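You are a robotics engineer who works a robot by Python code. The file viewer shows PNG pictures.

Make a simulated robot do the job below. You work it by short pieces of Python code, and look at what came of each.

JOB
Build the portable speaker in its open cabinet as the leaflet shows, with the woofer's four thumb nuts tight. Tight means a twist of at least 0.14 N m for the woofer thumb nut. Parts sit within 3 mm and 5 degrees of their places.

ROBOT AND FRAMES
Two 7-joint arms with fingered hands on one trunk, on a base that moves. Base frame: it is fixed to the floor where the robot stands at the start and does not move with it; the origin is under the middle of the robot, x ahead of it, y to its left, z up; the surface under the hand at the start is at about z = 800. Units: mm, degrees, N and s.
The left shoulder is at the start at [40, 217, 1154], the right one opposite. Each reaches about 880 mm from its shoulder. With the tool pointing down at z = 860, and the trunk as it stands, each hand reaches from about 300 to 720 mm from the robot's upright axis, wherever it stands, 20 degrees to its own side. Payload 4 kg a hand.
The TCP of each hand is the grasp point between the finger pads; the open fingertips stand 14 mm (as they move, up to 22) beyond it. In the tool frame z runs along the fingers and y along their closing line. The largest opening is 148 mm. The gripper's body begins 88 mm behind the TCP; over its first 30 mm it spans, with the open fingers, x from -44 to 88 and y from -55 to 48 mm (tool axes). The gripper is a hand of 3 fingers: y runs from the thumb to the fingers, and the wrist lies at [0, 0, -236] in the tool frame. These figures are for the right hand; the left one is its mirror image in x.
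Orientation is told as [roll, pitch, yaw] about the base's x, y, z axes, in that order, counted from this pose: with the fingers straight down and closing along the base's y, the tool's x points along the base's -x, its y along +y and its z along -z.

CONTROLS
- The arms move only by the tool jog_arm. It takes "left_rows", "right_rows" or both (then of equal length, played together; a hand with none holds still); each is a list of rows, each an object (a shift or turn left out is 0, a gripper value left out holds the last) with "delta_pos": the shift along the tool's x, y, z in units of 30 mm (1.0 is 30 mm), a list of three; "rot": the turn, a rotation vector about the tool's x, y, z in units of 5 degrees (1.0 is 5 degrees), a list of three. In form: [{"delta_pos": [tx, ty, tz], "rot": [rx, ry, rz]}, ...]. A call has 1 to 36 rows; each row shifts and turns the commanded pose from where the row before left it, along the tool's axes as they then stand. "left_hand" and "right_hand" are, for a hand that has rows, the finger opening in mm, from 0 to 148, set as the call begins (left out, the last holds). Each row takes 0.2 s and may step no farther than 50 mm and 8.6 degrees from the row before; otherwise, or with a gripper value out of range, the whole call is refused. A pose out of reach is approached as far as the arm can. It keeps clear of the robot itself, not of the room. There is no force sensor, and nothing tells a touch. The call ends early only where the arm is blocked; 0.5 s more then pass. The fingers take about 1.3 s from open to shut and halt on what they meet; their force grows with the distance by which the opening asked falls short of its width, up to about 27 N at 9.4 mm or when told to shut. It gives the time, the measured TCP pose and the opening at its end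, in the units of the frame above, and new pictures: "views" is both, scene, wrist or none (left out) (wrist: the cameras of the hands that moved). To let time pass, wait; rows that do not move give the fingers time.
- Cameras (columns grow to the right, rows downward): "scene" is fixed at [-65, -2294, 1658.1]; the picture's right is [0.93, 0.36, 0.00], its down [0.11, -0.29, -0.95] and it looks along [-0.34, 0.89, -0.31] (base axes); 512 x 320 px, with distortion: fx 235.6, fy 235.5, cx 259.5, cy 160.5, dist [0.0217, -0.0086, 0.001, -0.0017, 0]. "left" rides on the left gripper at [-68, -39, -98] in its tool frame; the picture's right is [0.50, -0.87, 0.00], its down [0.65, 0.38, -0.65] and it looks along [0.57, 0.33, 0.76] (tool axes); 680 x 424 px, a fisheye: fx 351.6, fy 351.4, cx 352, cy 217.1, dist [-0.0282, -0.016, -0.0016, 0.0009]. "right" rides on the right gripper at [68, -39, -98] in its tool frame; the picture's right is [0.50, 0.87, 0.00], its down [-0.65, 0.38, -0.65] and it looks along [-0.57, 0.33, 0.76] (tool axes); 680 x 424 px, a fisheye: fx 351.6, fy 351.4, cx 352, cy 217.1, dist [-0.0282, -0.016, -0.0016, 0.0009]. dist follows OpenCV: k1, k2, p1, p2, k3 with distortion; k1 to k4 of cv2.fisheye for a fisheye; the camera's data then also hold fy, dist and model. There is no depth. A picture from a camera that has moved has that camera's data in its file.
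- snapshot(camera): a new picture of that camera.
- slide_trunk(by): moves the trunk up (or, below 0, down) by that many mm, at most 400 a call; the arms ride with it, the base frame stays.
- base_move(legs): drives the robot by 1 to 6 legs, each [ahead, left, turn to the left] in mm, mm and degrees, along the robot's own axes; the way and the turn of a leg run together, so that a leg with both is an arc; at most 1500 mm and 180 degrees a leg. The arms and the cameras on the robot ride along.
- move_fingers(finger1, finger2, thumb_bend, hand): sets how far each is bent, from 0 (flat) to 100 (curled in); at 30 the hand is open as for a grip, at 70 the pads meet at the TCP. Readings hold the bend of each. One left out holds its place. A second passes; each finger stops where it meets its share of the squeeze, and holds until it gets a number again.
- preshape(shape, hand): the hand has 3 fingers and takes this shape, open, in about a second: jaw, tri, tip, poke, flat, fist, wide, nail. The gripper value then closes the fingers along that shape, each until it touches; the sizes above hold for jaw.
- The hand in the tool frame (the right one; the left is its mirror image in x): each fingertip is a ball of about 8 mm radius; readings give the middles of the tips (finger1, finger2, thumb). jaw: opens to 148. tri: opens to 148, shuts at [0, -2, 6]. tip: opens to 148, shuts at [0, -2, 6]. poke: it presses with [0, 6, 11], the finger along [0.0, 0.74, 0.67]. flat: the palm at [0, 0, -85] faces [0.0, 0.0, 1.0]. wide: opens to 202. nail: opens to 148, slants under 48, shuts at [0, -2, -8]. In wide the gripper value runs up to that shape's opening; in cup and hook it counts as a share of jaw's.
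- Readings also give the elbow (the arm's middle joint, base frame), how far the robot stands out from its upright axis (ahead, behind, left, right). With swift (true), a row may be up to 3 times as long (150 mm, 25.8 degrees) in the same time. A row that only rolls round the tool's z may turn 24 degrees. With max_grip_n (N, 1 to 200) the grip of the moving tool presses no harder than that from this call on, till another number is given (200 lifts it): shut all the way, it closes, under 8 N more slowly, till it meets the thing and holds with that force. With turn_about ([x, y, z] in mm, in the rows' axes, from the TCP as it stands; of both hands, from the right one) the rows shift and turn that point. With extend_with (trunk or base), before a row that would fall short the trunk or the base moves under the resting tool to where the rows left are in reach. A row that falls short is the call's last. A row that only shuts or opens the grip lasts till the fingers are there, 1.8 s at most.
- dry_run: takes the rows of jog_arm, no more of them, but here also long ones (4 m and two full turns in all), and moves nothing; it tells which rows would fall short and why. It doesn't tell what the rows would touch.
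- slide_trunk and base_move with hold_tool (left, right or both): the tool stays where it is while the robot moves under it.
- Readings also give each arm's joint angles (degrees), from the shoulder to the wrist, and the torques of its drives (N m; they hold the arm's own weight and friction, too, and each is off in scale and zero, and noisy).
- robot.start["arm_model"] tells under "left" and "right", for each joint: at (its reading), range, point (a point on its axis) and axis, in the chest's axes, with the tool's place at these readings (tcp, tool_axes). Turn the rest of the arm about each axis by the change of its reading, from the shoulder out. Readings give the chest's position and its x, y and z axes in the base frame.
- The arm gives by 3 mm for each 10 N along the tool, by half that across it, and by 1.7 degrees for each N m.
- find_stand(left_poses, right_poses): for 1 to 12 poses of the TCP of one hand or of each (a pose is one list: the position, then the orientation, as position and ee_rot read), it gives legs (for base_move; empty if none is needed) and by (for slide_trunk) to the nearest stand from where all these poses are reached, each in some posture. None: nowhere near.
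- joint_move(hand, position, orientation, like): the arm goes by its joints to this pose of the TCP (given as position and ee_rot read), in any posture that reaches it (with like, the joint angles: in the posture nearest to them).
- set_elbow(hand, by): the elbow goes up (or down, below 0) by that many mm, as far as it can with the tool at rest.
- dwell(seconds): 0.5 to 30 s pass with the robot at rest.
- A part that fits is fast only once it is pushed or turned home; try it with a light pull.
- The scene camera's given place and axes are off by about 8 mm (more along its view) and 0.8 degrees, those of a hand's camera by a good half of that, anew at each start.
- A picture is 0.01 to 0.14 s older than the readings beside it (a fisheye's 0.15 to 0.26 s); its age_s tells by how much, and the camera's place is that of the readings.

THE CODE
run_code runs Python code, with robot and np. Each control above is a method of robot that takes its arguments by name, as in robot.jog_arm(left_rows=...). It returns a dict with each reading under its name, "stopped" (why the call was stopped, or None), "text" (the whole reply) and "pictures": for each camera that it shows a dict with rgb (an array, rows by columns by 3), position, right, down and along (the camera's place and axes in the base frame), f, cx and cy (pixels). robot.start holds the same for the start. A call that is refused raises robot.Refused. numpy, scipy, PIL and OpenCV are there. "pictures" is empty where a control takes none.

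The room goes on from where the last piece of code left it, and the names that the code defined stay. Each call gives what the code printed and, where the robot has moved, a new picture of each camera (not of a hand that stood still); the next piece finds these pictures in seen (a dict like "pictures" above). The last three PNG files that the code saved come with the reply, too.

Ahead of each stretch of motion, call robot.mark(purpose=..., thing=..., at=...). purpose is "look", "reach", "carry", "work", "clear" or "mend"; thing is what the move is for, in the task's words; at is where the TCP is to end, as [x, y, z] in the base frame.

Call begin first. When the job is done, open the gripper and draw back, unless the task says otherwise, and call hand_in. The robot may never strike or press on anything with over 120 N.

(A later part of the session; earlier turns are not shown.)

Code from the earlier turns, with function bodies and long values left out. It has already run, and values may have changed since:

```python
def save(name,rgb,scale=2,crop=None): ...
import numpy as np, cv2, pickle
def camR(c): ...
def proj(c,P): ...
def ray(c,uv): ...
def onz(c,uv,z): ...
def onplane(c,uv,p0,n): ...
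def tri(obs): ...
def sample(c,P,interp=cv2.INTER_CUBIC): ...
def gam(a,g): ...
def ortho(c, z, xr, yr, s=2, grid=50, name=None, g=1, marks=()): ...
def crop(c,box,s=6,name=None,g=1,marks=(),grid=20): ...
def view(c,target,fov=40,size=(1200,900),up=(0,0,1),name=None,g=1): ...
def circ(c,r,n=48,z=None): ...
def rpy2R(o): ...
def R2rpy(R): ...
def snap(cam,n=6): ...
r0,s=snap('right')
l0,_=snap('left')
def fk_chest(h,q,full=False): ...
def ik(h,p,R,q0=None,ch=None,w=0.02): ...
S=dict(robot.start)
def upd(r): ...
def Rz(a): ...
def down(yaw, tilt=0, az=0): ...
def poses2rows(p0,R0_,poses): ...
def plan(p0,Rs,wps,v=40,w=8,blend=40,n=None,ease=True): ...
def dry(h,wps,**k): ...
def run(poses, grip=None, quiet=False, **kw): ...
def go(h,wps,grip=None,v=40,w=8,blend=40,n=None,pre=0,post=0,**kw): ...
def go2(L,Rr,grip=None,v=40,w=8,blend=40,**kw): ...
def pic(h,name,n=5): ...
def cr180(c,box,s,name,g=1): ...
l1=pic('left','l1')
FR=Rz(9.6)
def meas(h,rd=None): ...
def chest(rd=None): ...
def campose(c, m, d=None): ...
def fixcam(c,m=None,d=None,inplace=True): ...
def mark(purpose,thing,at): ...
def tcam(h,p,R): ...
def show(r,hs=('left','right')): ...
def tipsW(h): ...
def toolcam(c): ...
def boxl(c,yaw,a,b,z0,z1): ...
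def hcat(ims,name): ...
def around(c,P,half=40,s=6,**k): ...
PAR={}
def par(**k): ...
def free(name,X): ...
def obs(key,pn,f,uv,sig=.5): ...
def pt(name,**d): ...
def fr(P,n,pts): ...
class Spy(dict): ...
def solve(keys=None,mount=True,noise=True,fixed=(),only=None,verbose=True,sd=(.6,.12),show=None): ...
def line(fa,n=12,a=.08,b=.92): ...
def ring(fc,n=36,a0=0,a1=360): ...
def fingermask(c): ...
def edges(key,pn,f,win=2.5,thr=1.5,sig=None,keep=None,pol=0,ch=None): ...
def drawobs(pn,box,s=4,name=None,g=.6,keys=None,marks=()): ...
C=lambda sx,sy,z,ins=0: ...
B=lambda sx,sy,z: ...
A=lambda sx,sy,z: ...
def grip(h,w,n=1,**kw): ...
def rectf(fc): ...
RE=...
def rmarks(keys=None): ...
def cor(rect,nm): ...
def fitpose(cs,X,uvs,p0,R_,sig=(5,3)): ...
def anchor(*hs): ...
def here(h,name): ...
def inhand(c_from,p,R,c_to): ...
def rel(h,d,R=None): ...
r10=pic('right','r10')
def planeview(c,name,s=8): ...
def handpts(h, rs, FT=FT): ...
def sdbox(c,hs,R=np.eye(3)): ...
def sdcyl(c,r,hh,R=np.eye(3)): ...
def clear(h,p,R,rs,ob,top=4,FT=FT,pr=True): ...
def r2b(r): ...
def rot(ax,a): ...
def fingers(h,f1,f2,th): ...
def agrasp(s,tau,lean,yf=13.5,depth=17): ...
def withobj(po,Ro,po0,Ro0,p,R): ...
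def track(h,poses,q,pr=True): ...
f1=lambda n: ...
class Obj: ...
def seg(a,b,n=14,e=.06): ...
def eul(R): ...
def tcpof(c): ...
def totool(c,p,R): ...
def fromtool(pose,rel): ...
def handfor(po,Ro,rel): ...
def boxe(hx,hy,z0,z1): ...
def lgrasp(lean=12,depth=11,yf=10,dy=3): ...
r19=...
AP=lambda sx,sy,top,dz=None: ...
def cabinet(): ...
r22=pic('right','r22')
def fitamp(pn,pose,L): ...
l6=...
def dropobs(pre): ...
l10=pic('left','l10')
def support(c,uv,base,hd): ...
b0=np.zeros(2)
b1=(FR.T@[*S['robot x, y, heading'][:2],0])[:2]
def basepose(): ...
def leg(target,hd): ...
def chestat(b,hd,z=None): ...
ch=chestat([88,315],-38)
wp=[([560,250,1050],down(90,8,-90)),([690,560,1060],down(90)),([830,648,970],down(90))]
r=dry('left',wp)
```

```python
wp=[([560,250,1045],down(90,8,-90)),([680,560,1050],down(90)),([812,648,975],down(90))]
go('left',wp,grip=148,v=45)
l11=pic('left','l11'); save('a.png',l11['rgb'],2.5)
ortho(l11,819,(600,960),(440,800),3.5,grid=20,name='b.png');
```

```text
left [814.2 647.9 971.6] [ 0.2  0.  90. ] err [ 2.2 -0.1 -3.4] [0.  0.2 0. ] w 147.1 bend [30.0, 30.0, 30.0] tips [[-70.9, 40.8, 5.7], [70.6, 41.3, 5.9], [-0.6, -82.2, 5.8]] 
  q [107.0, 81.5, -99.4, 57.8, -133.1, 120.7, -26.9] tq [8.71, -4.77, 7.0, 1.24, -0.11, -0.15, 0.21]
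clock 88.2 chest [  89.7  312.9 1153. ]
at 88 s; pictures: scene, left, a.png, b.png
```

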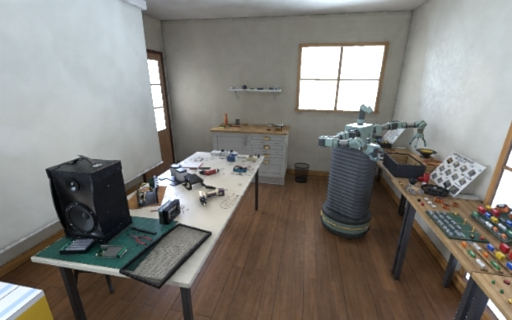

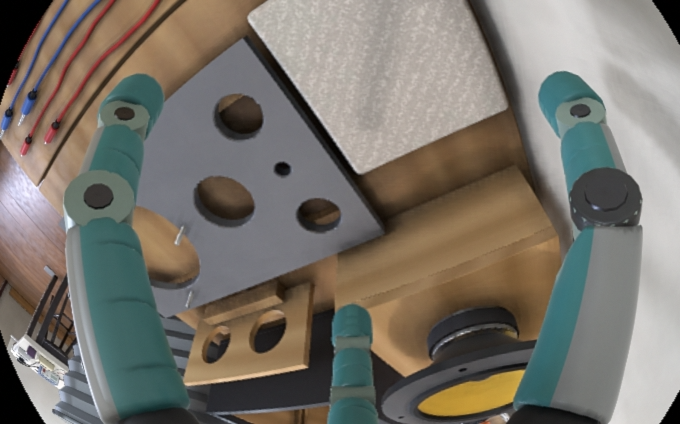

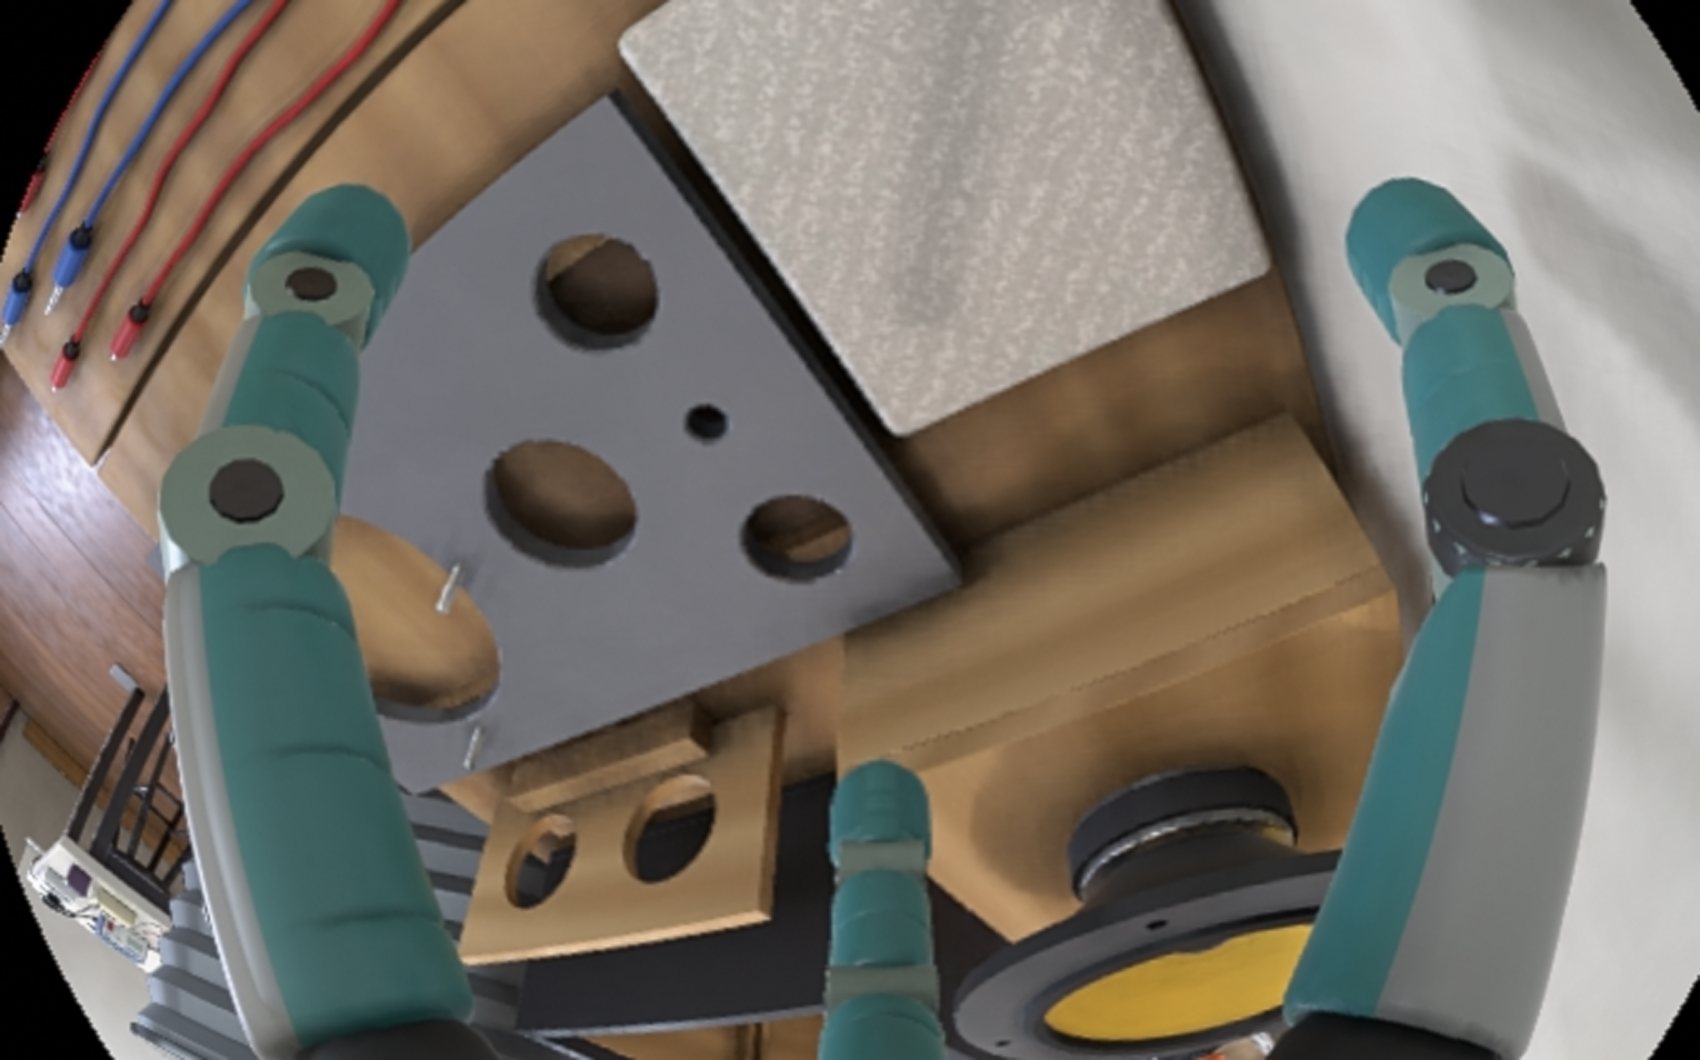

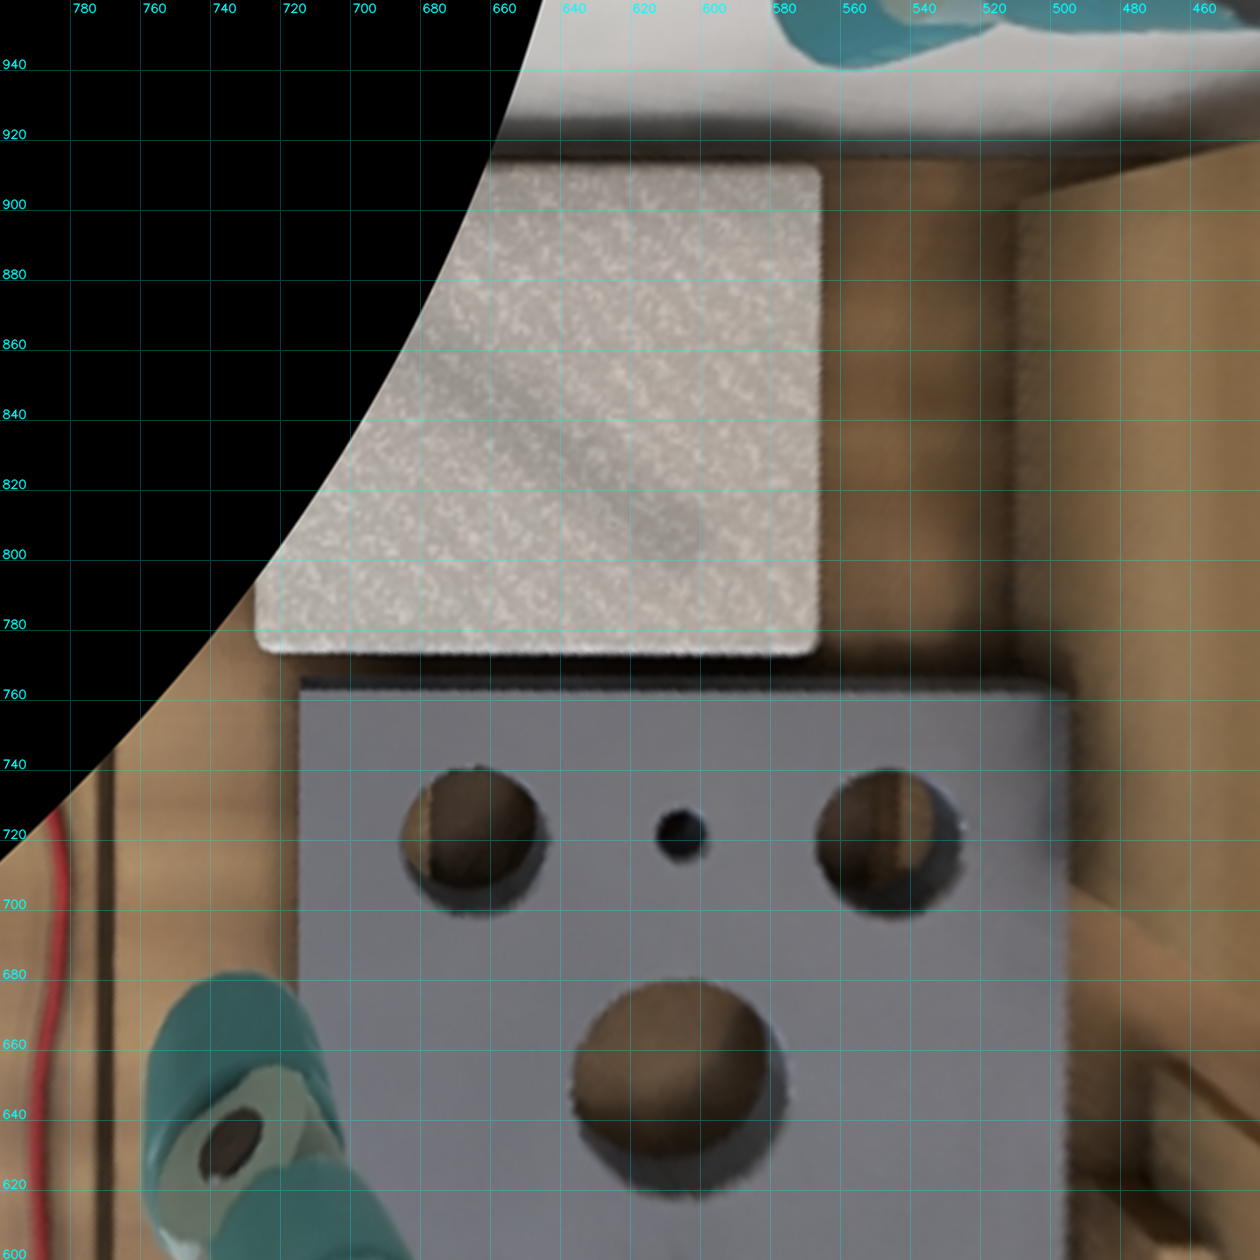

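```python
FT=np.array([[2,5,15,-14,38,-37],[10,6.5,22,-11,43,-37],[30,6,41,-12,59,-39],[43.5,6,52,-12,66,-43],[49,5.5,54,-13,67,-45],[65,6,67,-13,69,-45],[82,6,81,-13,69,-44],[101,-5,96,-23,78,-51],[110.6,-12,104,-30,82.5,-55.5]])
import functools
_hp=handpts
def clear(h,p,R,rs,ob,top=4,pr=True):
    P,Rr,Lb=_hp(h,rs,FT); X=np.array(p)+P@R.T; out=[]
    for n,f in ob.items():
        d=f(X)-Rr; i=d.argmin(); out.append((round(float(d[i]),1),n,Lb[i]))
    out.sort()
    if pr: print(out[:top])
    return out
print(tri([(l0,[53.5,174.5]),(l1,[119.5,31.5]),(l11,[246.5,17.5])]))
print(tri([(l0,[200,285]),(l1,[286.3,220])]), tri([(l1,[418.5,156.5]),(l11,[164.5,316.5])]))
crop(l0,(40,140,90,190),14,name='a.png',g=1)
OBL=dict(wall=sdbox([1020,600,1000],[100,900,500]),baffle=sdbox([585,606,813],[178,108,6]),pad=sdbox([843.5,646.5,811],[70,80.5,8]),riser=sdbox([805,300,853],[100,202,50]),woofer=sdcyl([807,400,965],92,8),table=sdbox([680,200,783],[300,900,20]))
def padgrasp(c,yaw,tau):
    R=Rz(yaw-90)@down(90,tau,0); return np.array(c)-R@[0,50.5,-5.3],R
for tau in(28,32,36):
    p,R=padgrasp([840,646.5,815],90,tau); print(tau,p.round(1),ik('left',p,R)); clear('left',p,R,(110,110,8),OBL,5)
    for yaw in(0,180):
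        c=np.array([530,279,826])+Rz(yaw-90)@[-3.5,0,0]; p,R=padgrasp(c,yaw,tau); print('   ',yaw,ik('left',p,R,[60,50,-60,128,-140,120,yaw-30]),end=' '); clear('left',p,R,(107,107,8),dict(cabinet(),bat=sdbox([530,134,837],[48,21,25])),3)
```

```text
(array([775.78455475, 724.83042684, 823.24064581]), array([-0.4,  0.7,  0.6, -0. ,  0.2, -0.1]))
(array([407.05228358, 719.851738  , 818.89349638]), array([ 0.1,  0.3, -0.1, -0.2])) (array([410.29299796, 503.60322017, 823.02850342]), array([-0.1,  0.2,  0.3, -0. ]))
28 [887.1 646.5 834. ] (array([  83. ,   84.9, -105.9,   68. , -108.3,   50.1,   14.5]), 0.0)
[(2.9, 'wall', 'th1'), (5.4, 'pad', 'th0'), (7.4, 'table', 'f10'), (41.2, 'riser', 'f20'), (57.2, 'baffle', 'f20')]
    0 (array([  35.1,   60.7,  -44.7,  133.7, -141.4,   88.7,  -17. ]), 0.0) [(6.6, 'wN', 'f20'), (6.8, 'wF', 'f10'), (17.3, 'table', 'f10')]
    180 (array([  76.2,   44.9,  -92. ,  118.6, -148.8,  142.6,  148.5]), 0.0) [(6.6, 'wN', 'f10'), (6.8, 'wF', 'f20'), (13.6, 'ledL', 'th1')]
32 [885.6 646.5 837.3] (array([  86.1,   87.2, -110. ,   72.9, -113.4,   45.2,   22.6]), 0.0)
[(5.2, 'pad', 'f20'), (6.9, 'table', 'f10'), (8.1, 'wall', 'th1'), (41.2, 'riser', 'f20'), (55.6, 'baffle', 'f20')]
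    0 (array([  31. ,   63.1,  -41.9,  134.5, -139. ,   81.4,  -15.8]), 0.0) [(6.6, 'wN', 'f20'), (6.8, 'wF', 'f10'), (17.0, 'table', 'f10')]
    180 (array([  78.7,   42.2,  -95.8,  116. , -147.6,  144.4,  147.7]), 0.0) [(6.6, 'wN', 'f10'), (6.8, 'wF', 'f20'), (17.0, 'table', 'f10')]
36 [884.  646.5 840.4] (array([  89.3,   89.3, -114.1,   77.2, -120.2,   41. ,   31.3]), 0.0)
[(4.9, 'pad', 'f20'), (6.4, 'table', 'f10'), (13.5, 'wall', 'th1'), (41.2, 'riser', 'f20'), (54.0, 'baffle', 'f20')]
    0 (array([  27.1,   65.7,  -40. ,  135. , -136.4,   73.1,  -14.3]), 0.0) [(6.6, 'wN', 'f20'), (6.8, 'wF', 'f10'), (10.6, 'ledL', 'palm')]
    180 (array([  80.8,   39.5,  -99.5,  113.2, -146.4,  146. ,  146.7]), 0.0) [(6.6, 'wN', 'f10'), (6.8, 'wF', 'f20'), (16.6, 'table', 'f10')]
at 88 s; pictures: a.png
```

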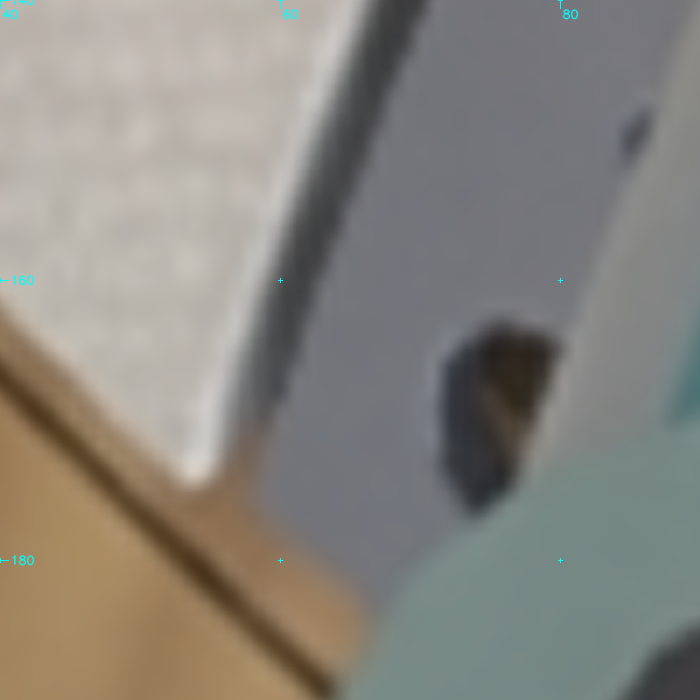

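```python
par(fx=587,fy=607,fa=0,fbz=823,fL=177,fW=107,fwx=-73,fwr=70,ftx=63,ftr=31,fkx=135,fkr=7,fpy=58.5,fpr=21,fsr=81,fsh=22)
RE['fo']=rectf(lambda P:('f',0,0,P['fL'],P['fW'],P['fbz']))
def fring(cx,cy,r,n=36):
    t=np.linspace(0,2*np.pi,n,endpoint=False)
    def f(P):
        g=lambda v:(P[v] if isinstance(v,str) else v(P) if callable(v) else v)
        return fr(P,'f',np.stack([g(cx)+g(r)*np.cos(t),g(cy)+g(r)*np.sin(t),np.full(n,P['fbz'])],1))
    return f
HOL=dict(w=fring('fwx',0,'fwr',48),t=fring('ftx',0,'ftr'),k=fring('fkx',0,'fkr',12),p1=fring('fkx','fpy','fpr',24),p2=fring('fkx',lambda P:-P['fpy'],'fpr',24))
stud=lambda i,top:(lambda P:fr(P,'f',[P['fwx']+P['fsr']*np.cos(i*np.pi/2),P['fsr']*np.sin(i*np.pi/2),P['fbz']+top*P['fsh']]))
obs('f:NL','l0',cor('fo','NL'),[200,285],1); obs('f:NL','l1',cor('fo','NL'),[286.3,220],1); obs('f:NR','l1',cor('fo','NR'),[418.5,156.5],1); obs('f:NR','l11',cor('fo','NR'),[164.5,316.5],1); obs('f:FL','l11',cor('fo','FL'),[243.5,38.5],1); obs('f:FR','l11',cor('fo','FR'),[383,233.5],1)
obs('f:k','l11',lambda P:fr(P,'f',[P['fkx'],0,P['fbz']]),[282.5,168.7],1)
for pn,i,uv in(('l0',0,[138.5,211]),('l0',1,[157.5,261.3]),('l0',2,[216,267.5]),('l0',3,[203,215]),('l11',0,[176.5,243]),('l11',3,[187,306])): obs('f:s%d'%i,pn,stud(i,1),uv,.7)
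solve(show=lambda n:n[0]=='f')
def facing(c,f,center):
    # keep only the hole's rim on the camera's side (there the top face occludes cleanly)
    return None
for it in range(2):
    for pn in('l1','l11','l0'):
        for k,f in HOL.items():
            if pn=='l0' and k!='w': continue
            edges('f:'+k+'r',pn,f,win=2.5,thr=6,keep=(lambda u:u[0]<185 or u[1]>228) if pn=='l0' else None)
    for pn,ks in(('l1','LRN'),('l11','LRF')):
        for k in ks: edges('f:e'+k,pn,line(RE['fo'][k],20),win=2.5,thr=6)
    solve(show=lambda n:n[0]=='f' or n in('tz','cz','cx','cy'),verbose=it==1)
hcat([drawobs('l11',(120,20,400,330),3.5),drawobs('l1',(110,0,430,230),3)],'a.png')
for z in(823,820): print(onz(l11,[[300,104],[333,142],[420,145],[470,125],[490,55],[500,85],[256,7]],z).round(1))
```

```text
fL=176.7(0.8) fW=106.3(1.0) fa=-0.4(0.2) fbz=823.4(2.1) fkx=136.8(1.2) fsh=24.6(1.7) fsr=81.0(0.6) fwx=-74.7(1.3) fx=587.1(1.2) fy=608.1(0.8) fz=812.4(1.1)
left [-0.47  1.86  3.08  0.05  0.04  0.32] [0.74 0.72 0.55 0.1  0.11 0.08]
right [ 1.18  3.44 -1.08 -0.09 -0.38  0.4 ] [0.38 0.56 0.61 0.08 0.07 0.07]
r11 [-0.17 -0.77  0.39 -0.04 -0.03  0.  ]; r14 [-0.83 -0.13 -0.35 -0.09  0.11  0.04]; r15 [-0.46 -0.84 -0.13 -0.07  0.05 -0.04]; r19 [ 0.31 -0.   -0.22 -0.06  0.04 -0.06]; r3 [ 0.41 -0.27 -0.6  -0.01 -0.04  0.07]; r4 [ 0.    0.15  0.35 -0.08  0.   -0.1 ]; r6 [ 0.5  -0.31 -0.87 -0.08 -0.02 -0.08]; r7 [-0.01 -0.31  1.23 -0.02  0.   -0.03]; 
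rms 0.48 bad: [(('cFRb', 'r3'), 1.5), (('cFLi', 'l0'), 0.9), (('boNR', 'r0'), 1.0), (('fl-11', 'r6'), 1.0), (('fl1-1', 'r6'), 1.2), (('bNR', 'r4'), 1.1), (('bNL', 'r4'), 0.8), (('bFRb', 'r4'), 2.2), (('diNR', 'r7'), 0.9), (('aoFR', 'r10'), 0.9), (('aoFL', 'r10'), 1.0), (('aiNL', 'r14'), 1.3), (('amp19:p1', 'r19'), 1.3), (('amp19:p2', 'r19'), 2.8), (('ciFR', 'l6'), 1.0)]
cx=530.1(0.3) cy=199.8(0.3) cz=935.3(0.6) fL=177.2(0.4) fW=107.7(0.3) fa=-0.2(0.1) fbz=824.0(1.1) fkr=6.2(0.2) fkx=135.2(0.4) fpr=20.5(0.1) fpy=58.2(0.2) fsh=24.3(0.6) fsr=80.9(0.5) ftr=30.4(0.2) ftx=65.9(0.4) fwr=71.4(0.3) fwx=-75.0(0.4) fx=587.5(0.6) fy=607.4(0.5) fz=812.5(1.1) tz=802.9(0.7)
left [-0.04  1.71  3.34  0.05  0.06  0.28] [0.65 0.67 0.53 0.08 0.1  0.08]
right [ 1.15  3.4  -0.95 -0.09 -0.38  0.39] [0.38 0.56 0.61 0.08 0.07 0.07]
r11 [-0.11 -0.78  0.38 -0.04 -0.03  0.  ]; r14 [-0.82 -0.14 -0.35 -0.09  0.11  0.04]; r15 [-0.42 -0.87 -0.11 -0.07  0.05 -0.04]; r19 [ 0.36 -0.03 -0.24 -0.07  0.06 -0.06]; r3 [ 0.4  -0.27 -0.59 -0.01 -0.04  0.07]; r4 [-0.01  0.15  0.37 -0.08  0.   -0.1 ]; r6 [ 0.47 -0.38 -0.87 -0.08 -0.02 -0.08]; r7 [-0.03 -0.38  1.27 -0.02  0.01 -0.02]; 
rms 0.49 bad: [(('cFRb', 'r3'), 1.5), (('cFLi', 'l0'), 0.9), (('boNR', 'r0'), 1.0), (('fl-11', 'r6'), 1.0), (('fl1-1', 'r6'), 1.2), (('bNR', 'r4'), 1.1), (('bNL', 'r4'), 0.8), (('bFRb', 'r4'), 2.2), (('diNR', 'r7'), 0.9), (('aoFR', 'r10'), 0.9), (('aoFL', 'r10'), 1.0), (('aiNL', 'r14'), 1.3), (('amp19:p1', 'r19'), 1.2), (('amp19:p2', 'r19'), 2.9), (('ciFR', 'l6'), 1.0), (('f:NL', 'l0'), 0.9), (('f:NR', 'l1'), 0.8), (('f:NR', 'l11'), 1.1), (('f:FL', 'l11'), 1.3), (('f:FR', 'l11'), 0.8), (('f:k', 'l11'), 1.4), (('f:kr', 'l11'), 0.9)]
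[[769.9 646.9 823. ]
 [773.7 606.2 823. ]
 [832.6 569.8 823. ]
 [876.5 567.6 823. ]
 [912.8 615.8 823. ]
 [911.7 589.6 823. ]
 [785.8 727.2 823. ]]
[[768.8 646.1 820. ]
 [772.7 604.9 820. ]
 [832.4 568.  820. ]
 [876.8 565.8 820. ]
 [913.6 614.6 820. ]
 [912.4 588.1 820. ]
 [785.  727.3 820. ]]
at 88 s; pictures: a.png
```

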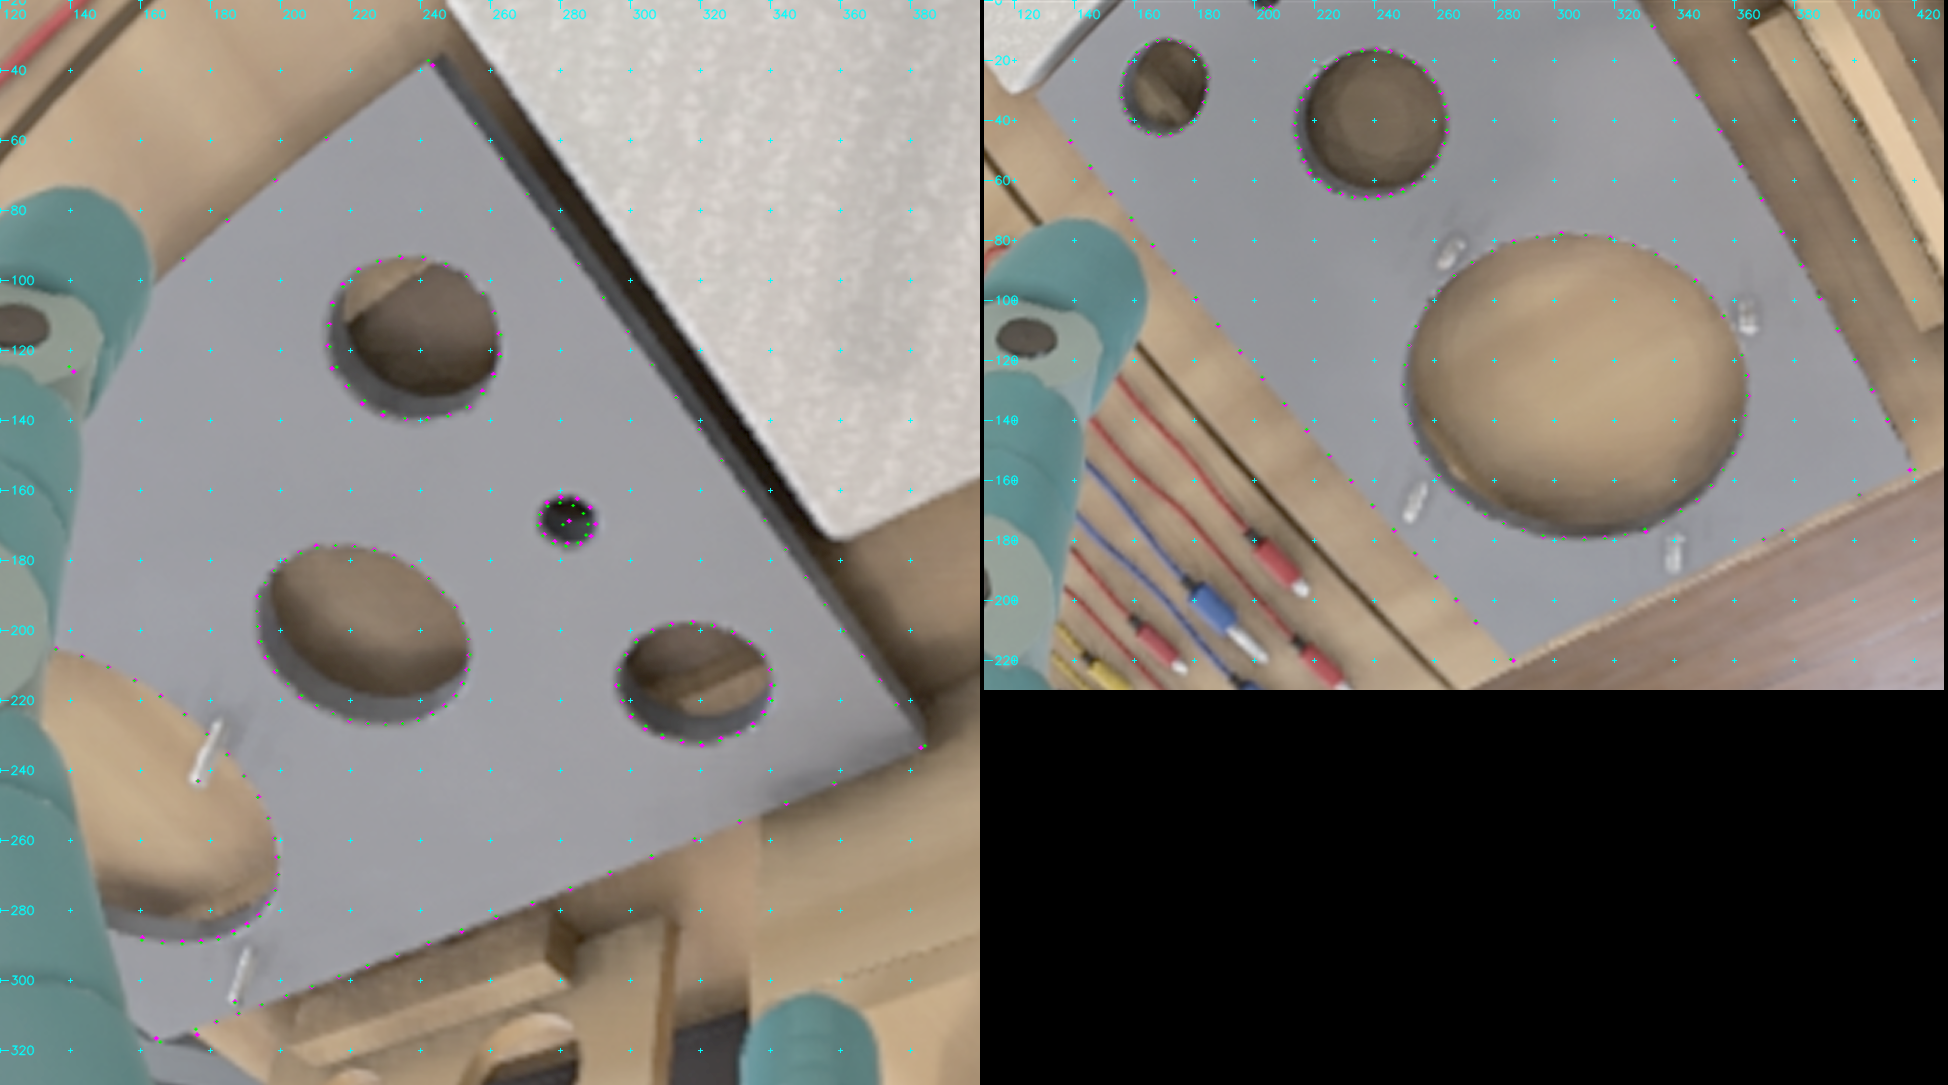

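```python
OBL.update(baffle=sdbox([587.5,607.4,818],[177.2,107.7,6]),pad=sdbox([843.5,647,813],[70,80,10]))
gp,gR=padgrasp([841,647,816.5],90,33); print(gp); clear('left',gp,gR,(110,110,8),OBL,5)
anchor('left')
go('left',[([812,647,925],gR)],v=30)
r=upd(robot.preshape(shape='wide',hand='left')); show(r,('left',))
r=upd(robot.move_fingers(thumb_bend=70,hand='left')); show(r,('left',))
l12=pic('left','l12'); save('a.png',l12['rgb'],2)
ortho(l12,822,(700,960),(500,780),3.5,grid=20,name='b.png');
```

```text
[886.23945057 647.         839.55931726]
[(4.6, 'pad', 'f10'), (8.3, 'table', 'f20'), (8.4, 'wall', 'th1'), (41.7, 'riser', 'f20'), (53.7, 'baffle', 'f20')]
left [810.5 647.3 927.5] [-32.8   0.   90.4] err [-1.5  0.3  2.5] [-0.   0.2  0.4] w 147.1 bend [30.0, 30.0, 30.0] tips [[-70.9, 40.8, 5.7], [70.6, 41.3, 5.9], [-0.6, -82.2, 5.8]] 
  q [104.8, 104.0, -104.9, 99.1, -134.3, 74.6, 18.1] tq [3.57, -3.89, 8.55, 1.58, -0.52, -0.35, 0.18]
clock 91.0 chest [  89.5  312.9 1150.4]
left [810.5 646.9 927.6] [-32.8   0.1  90.2] err [-1.5 -0.1  2.6] [-0.1  0.2  0.2] w 201.7 bend [4.0, 5.0, 0.0] tips [[-96.0, 55.1, -11.8], [95.2, 54.7, -11.1], [-0.2, -109.3, -13.0]] 
  q [104.8, 104.0, -104.8, 99.2, -134.3, 74.7, 18.1] tq [4.5, -3.49, 8.47, 0.93, -0.38, -0.46, 0.21]
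clock 91.9 chest [  89.5  312.9 1150.4]
left [810.5 647.  927.6] [-32.8   0.2  90.3] err [-1.5 -0.   2.6] [-0.2  0.2  0.3] w 113.6 bend [4.0, 4.0, 22.0] tips [[-96.0, 55.1, -11.8], [94.8, 55.1, -11.4], [-0.1, -25.8, 13.9]] 
  q [104.8, 104.0, -104.8, 99.1, -134.3, 74.7, 18.1] tq [4.03, -3.45, 8.37, 1.01, -0.38, -0.42, 0.21]
clock 93.4 chest [  89.5  312.9 1150.4]
at 93 s; pictures: scene, left, a.png, b.png
```

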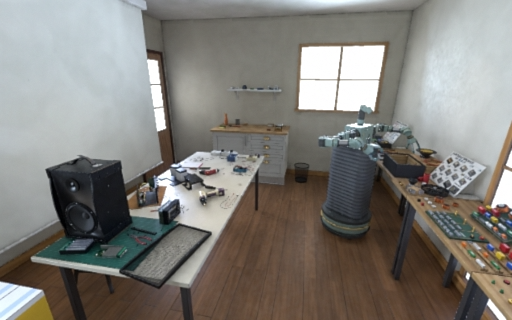

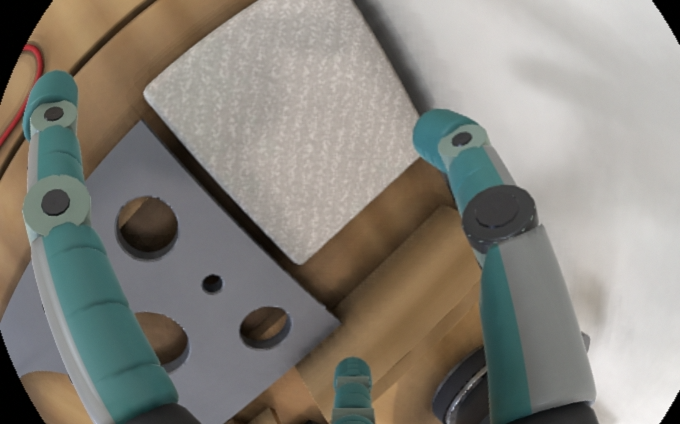

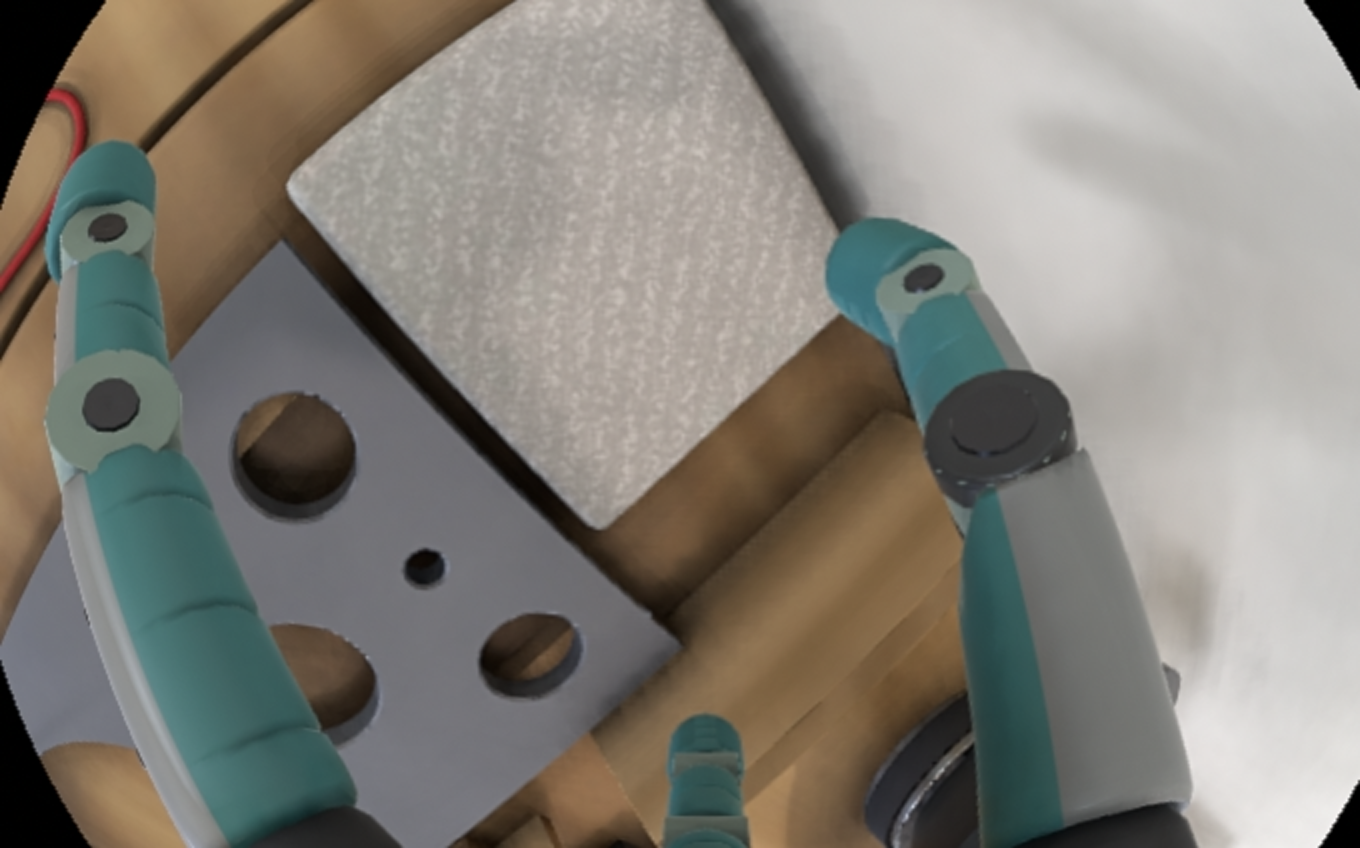

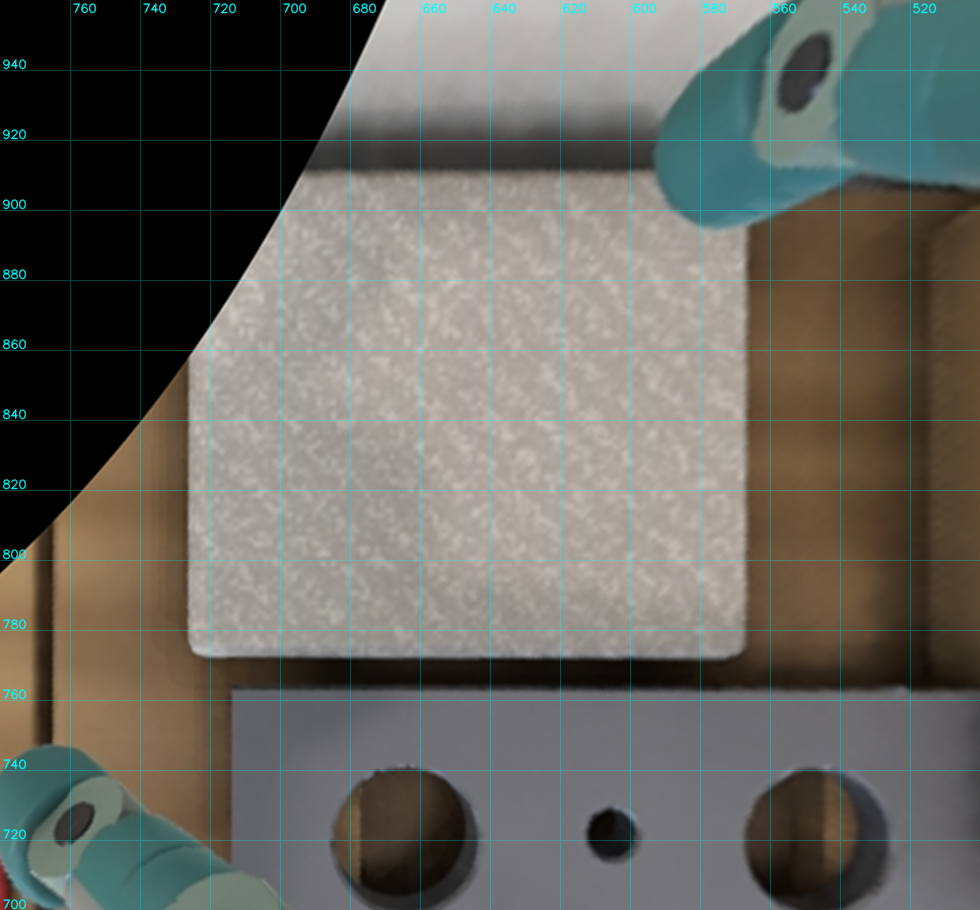

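```python
r=robot.dry_run(left_rows=[{'delta_pos':[0,0,0]}]); print(r.keys(), r['text'])
print((tipsW('left')@FR.T).round(0))
c=pic('left','tmp'); tc=toolcam(c)
n=np.array([1,0,0.]); print(onplane(tc,[[461.5,139],[496,212]],[-8,0,0],n).round(1))
print(np.abs(c['rgb'].astype(int)-l12['rgb']).max())
```

```text
dict_keys(['stopped', 'text', 'every row is in reach', 'left fingertips at the last pose, as now bent (base frame)', 'pictures']) every row is in reach
left fingertips at the last pose, as now bent (base frame): [[623.0, 858.0, 908.0], [655.0, 669.0, 908.0], [720.0, 777.0, 930.0]]
[[623. 859. 907.]
 [656. 671. 908.]
 [720. 778. 930.]]
[[ -8.  -41.5  -7.3]
 [ -8.  -40.9 -40.2]]
11
at 93 s; pictures: scene
```

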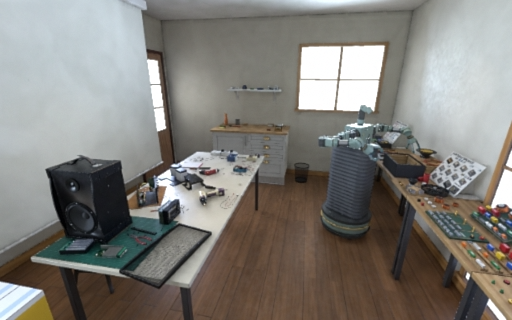

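```python
r=upd(robot.move_fingers(thumb_bend=70,hand='left')); show(r,('left',)); print(r['text'][:400])
c=pic('left','tmp'); save('a.png',c['rgb'],2)
```

```text
left [810.5 647.  927.6] [-32.8   0.2  90.3] err [-1.5 -0.   2.6] [-0.2  0.2  0.3] w 103.1 bend [4.0, 4.0, 72.0] tips [[-96.0, 55.1, -11.8], [94.8, 55.1, -11.4], [0.0, -10.6, 7.5]] 
  q [104.8, 104.0, -104.8, 99.1, -134.3, 74.7, 18.1] tq [3.89, -3.42, 8.43, 0.61, -0.43, -0.41, 0.17]
clock 94.9 chest [  89.5  312.9 1150.4]
clock: 94.9
left_position: [691.3, 773.1, 927.6]
left_ee_rot: [-32.8, 0.2, 99.9]
left_grip_width: 103.1
left_shape: fingers
left_bend: [4.0, 4.0, 72.0]
left_fingertips: [[-96.0, 55.1, -11.8], [94.8, 55.1, -11.4], [0.0, -10.6, 7.5]]
left_joint angles: [104.8, 104.0, -104.8, 99.1, -134.3, 74.7, 18.1]
left_joint torques: [3.89, -3.42, 8.43, 0.61, -0.43, -0.41, 0.17]
left_elbow: [299.0, 839.0, 1129.1]
at 95 s; pictures: scene, left, a.png
```

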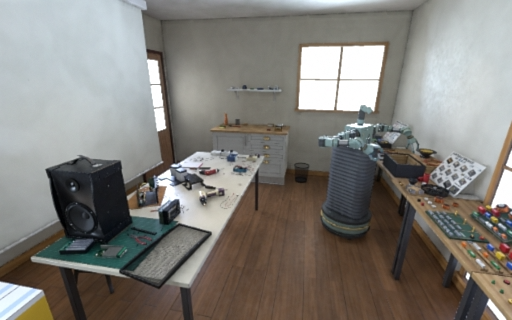

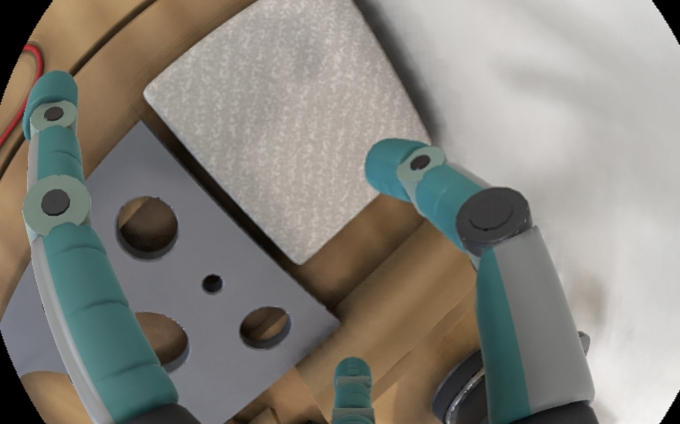

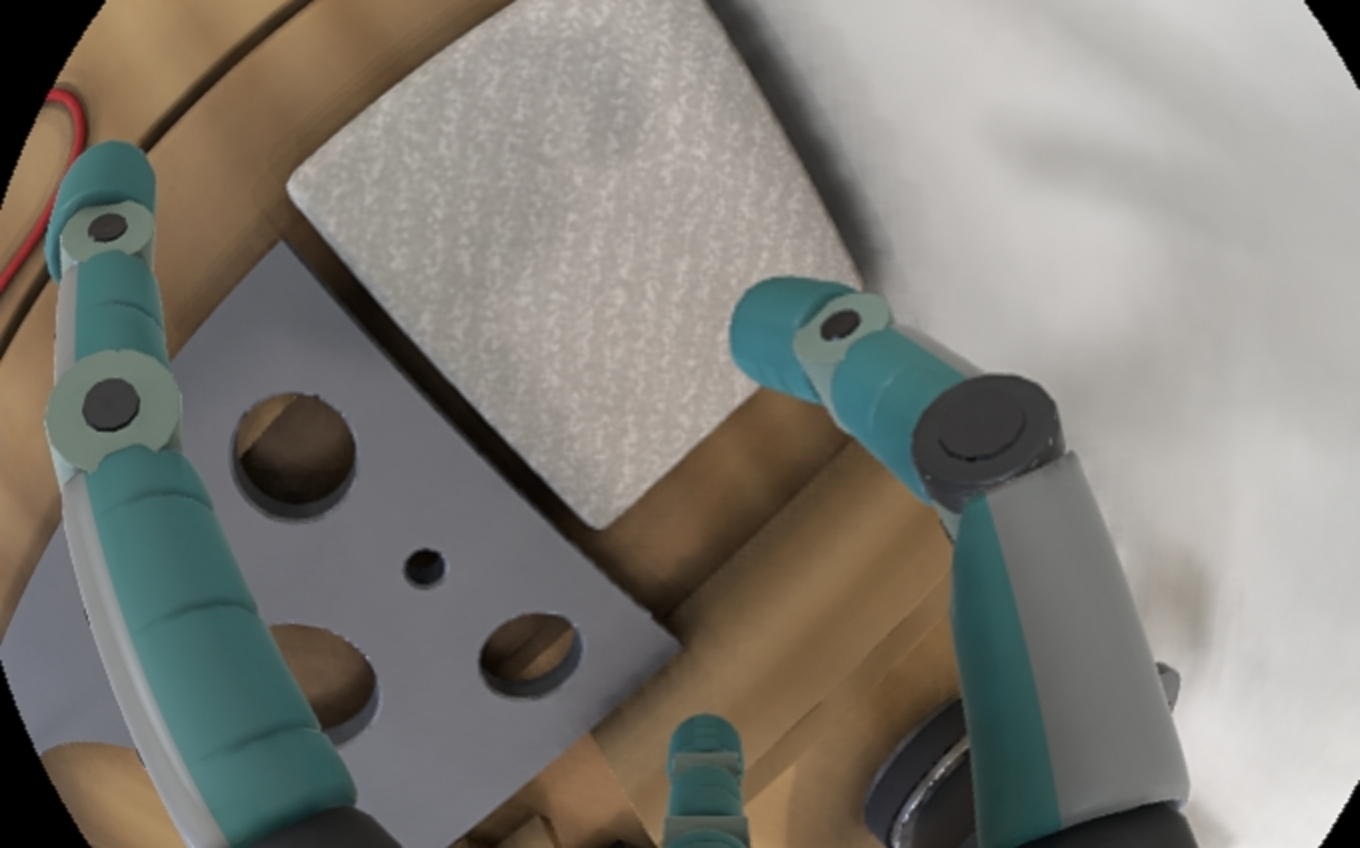

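```python
def baffle_edges(pn,holes,sides,frame=None,win=3):
    for k in holes: edges('f:'+k+'r',pn,HOL[k],win=win,thr=6)
    for k in sides: edges('f:e'+k,pn,line(RE['fo'][k],20),win=win,thr=6)
par(dx=842,dy=646.5,da=0,dW=69.7,dL=79.8,dtz=821)
RE['pad']=rectf(lambda P:('d',0,0,P['dW'],P['dL'],P['dtz']))
for it in range(2):
    baffle_edges('l12',['k','p1','p2'],'FL')
    for pn in('l11','l12'):
        for k in 'NFRL': edges('d:'+k,pn,line(RE['pad'][k],14),win=3,thr=8)
    solve(show=lambda n:n[0]=='d' or n in('fbz','tz'),verbose=it==1)
print(l12['d'])
gp,gR=padgrasp([PAR['dx']-2,PAR['dy'],816.5],90,33); gp=gp-l12['d'][:3]*.5
anchor('left')
go('left',[(gp+[-12,0,40],gR),(gp,gR)],v=22,blend=20)
l13=pic('left','l13'); save('a.png',l13['rgb'],2); print(tipsW('left').round(1))
```

```text
dL=80.2(0.4) dW=69.8(0.4) da=-0.2(0.1) dpL=75.9(0.3) dpW=85.0(0.3) dpt=78.8(0.5) dtz=819.8(1.3) dx=843.1(0.6) dy=646.2(0.6) dz=820.3(0.9) fbz=823.6(0.9) tz=802.7(0.7)
left [-0.06  1.31  3.86  0.04  0.1   0.28] [0.63 0.61 0.48 0.08 0.09 0.07]
right [ 1.05  3.19 -0.62 -0.09 -0.36  0.37] [0.38 0.54 0.57 0.08 0.07 0.07]
r11 [-0.03 -0.78  0.34 -0.04 -0.03  0.  ]; r14 [-0.83 -0.15 -0.37 -0.09  0.11  0.04]; r15 [-0.39 -0.94 -0.1  -0.07  0.04 -0.04]; r19 [ 0.32 -0.13 -0.33 -0.07  0.08 -0.07]; r3 [ 0.4  -0.29 -0.6  -0.   -0.05  0.07]; r4 [-0.01  0.15  0.39 -0.08  0.   -0.1 ]; r6 [ 0.42 -0.45 -0.87 -0.07 -0.02 -0.07]; r7 [-0.07 -0.44  1.32 -0.02  0.01 -0.02]; 
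rms 0.51 bad: [(('cFRb', 'r3'), 1.4), (('cFLi', 'l0'), 0.9), (('boNR', 'r0'), 1.0), (('fl-11', 'r6'), 1.0), (('fl1-1', 'r6'), 1.2), (('bNR', 'r4'), 1.1), (('bNL', 'r4'), 0.8), (('bFRb', 'r4'), 2.2), (('diNR', 'r7'), 0.9), (('aoFR', 'r10'), 0.9), (('aoFL', 'r10'), 1.0), (('aiNL', 'r14'), 1.3), (('amp19:p1', 'r19'), 1.2), (('amp19:p2', 'r19'), 3.1), (('ciFR', 'l6'), 1.1), (('f:NL', 'l0'), 0.8), (('f:NR', 'l1'), 0.8), (('f:NR', 'l11'), 1.1), (('f:FL', 'l11'), 1.2), (('f:FR', 'l11'), 1.0), (('f:k', 'l11'), 1.5), (('f:kr', 'l11'), 1.0), (('f:kr', 'l12'), 0.9)]
[ 0.850314    0.26322141 -0.25111061  0.01249278  0.0054955  -0.02899714]
left [886.  644.  841.2] [-33.2   0.   89.7] err [ 0.1 -2.1  1.5] [-0.  -0.2 -0.3] w 99.0 bend [4.0, 4.0, 71.0] tips [[-96.0, 55.1, -11.8], [94.8, 55.1, -11.4], [0.1, -5.5, 2.9]] 
  q [96.6, 89.1, -119.4, 76.1, -116.6, 45.1, 25.0] tq [7.02, -1.55, 7.56, -0.59, -0.19, -0.48, 0.23]
clock 97.1 chest [  90.   312.8 1150.4]
[[833.9 740.2 820.9]
 [833.2 549.4 820.6]
 [892.2 643.8 841.8]]
at 97 s; pictures: scene, left, a.png
```

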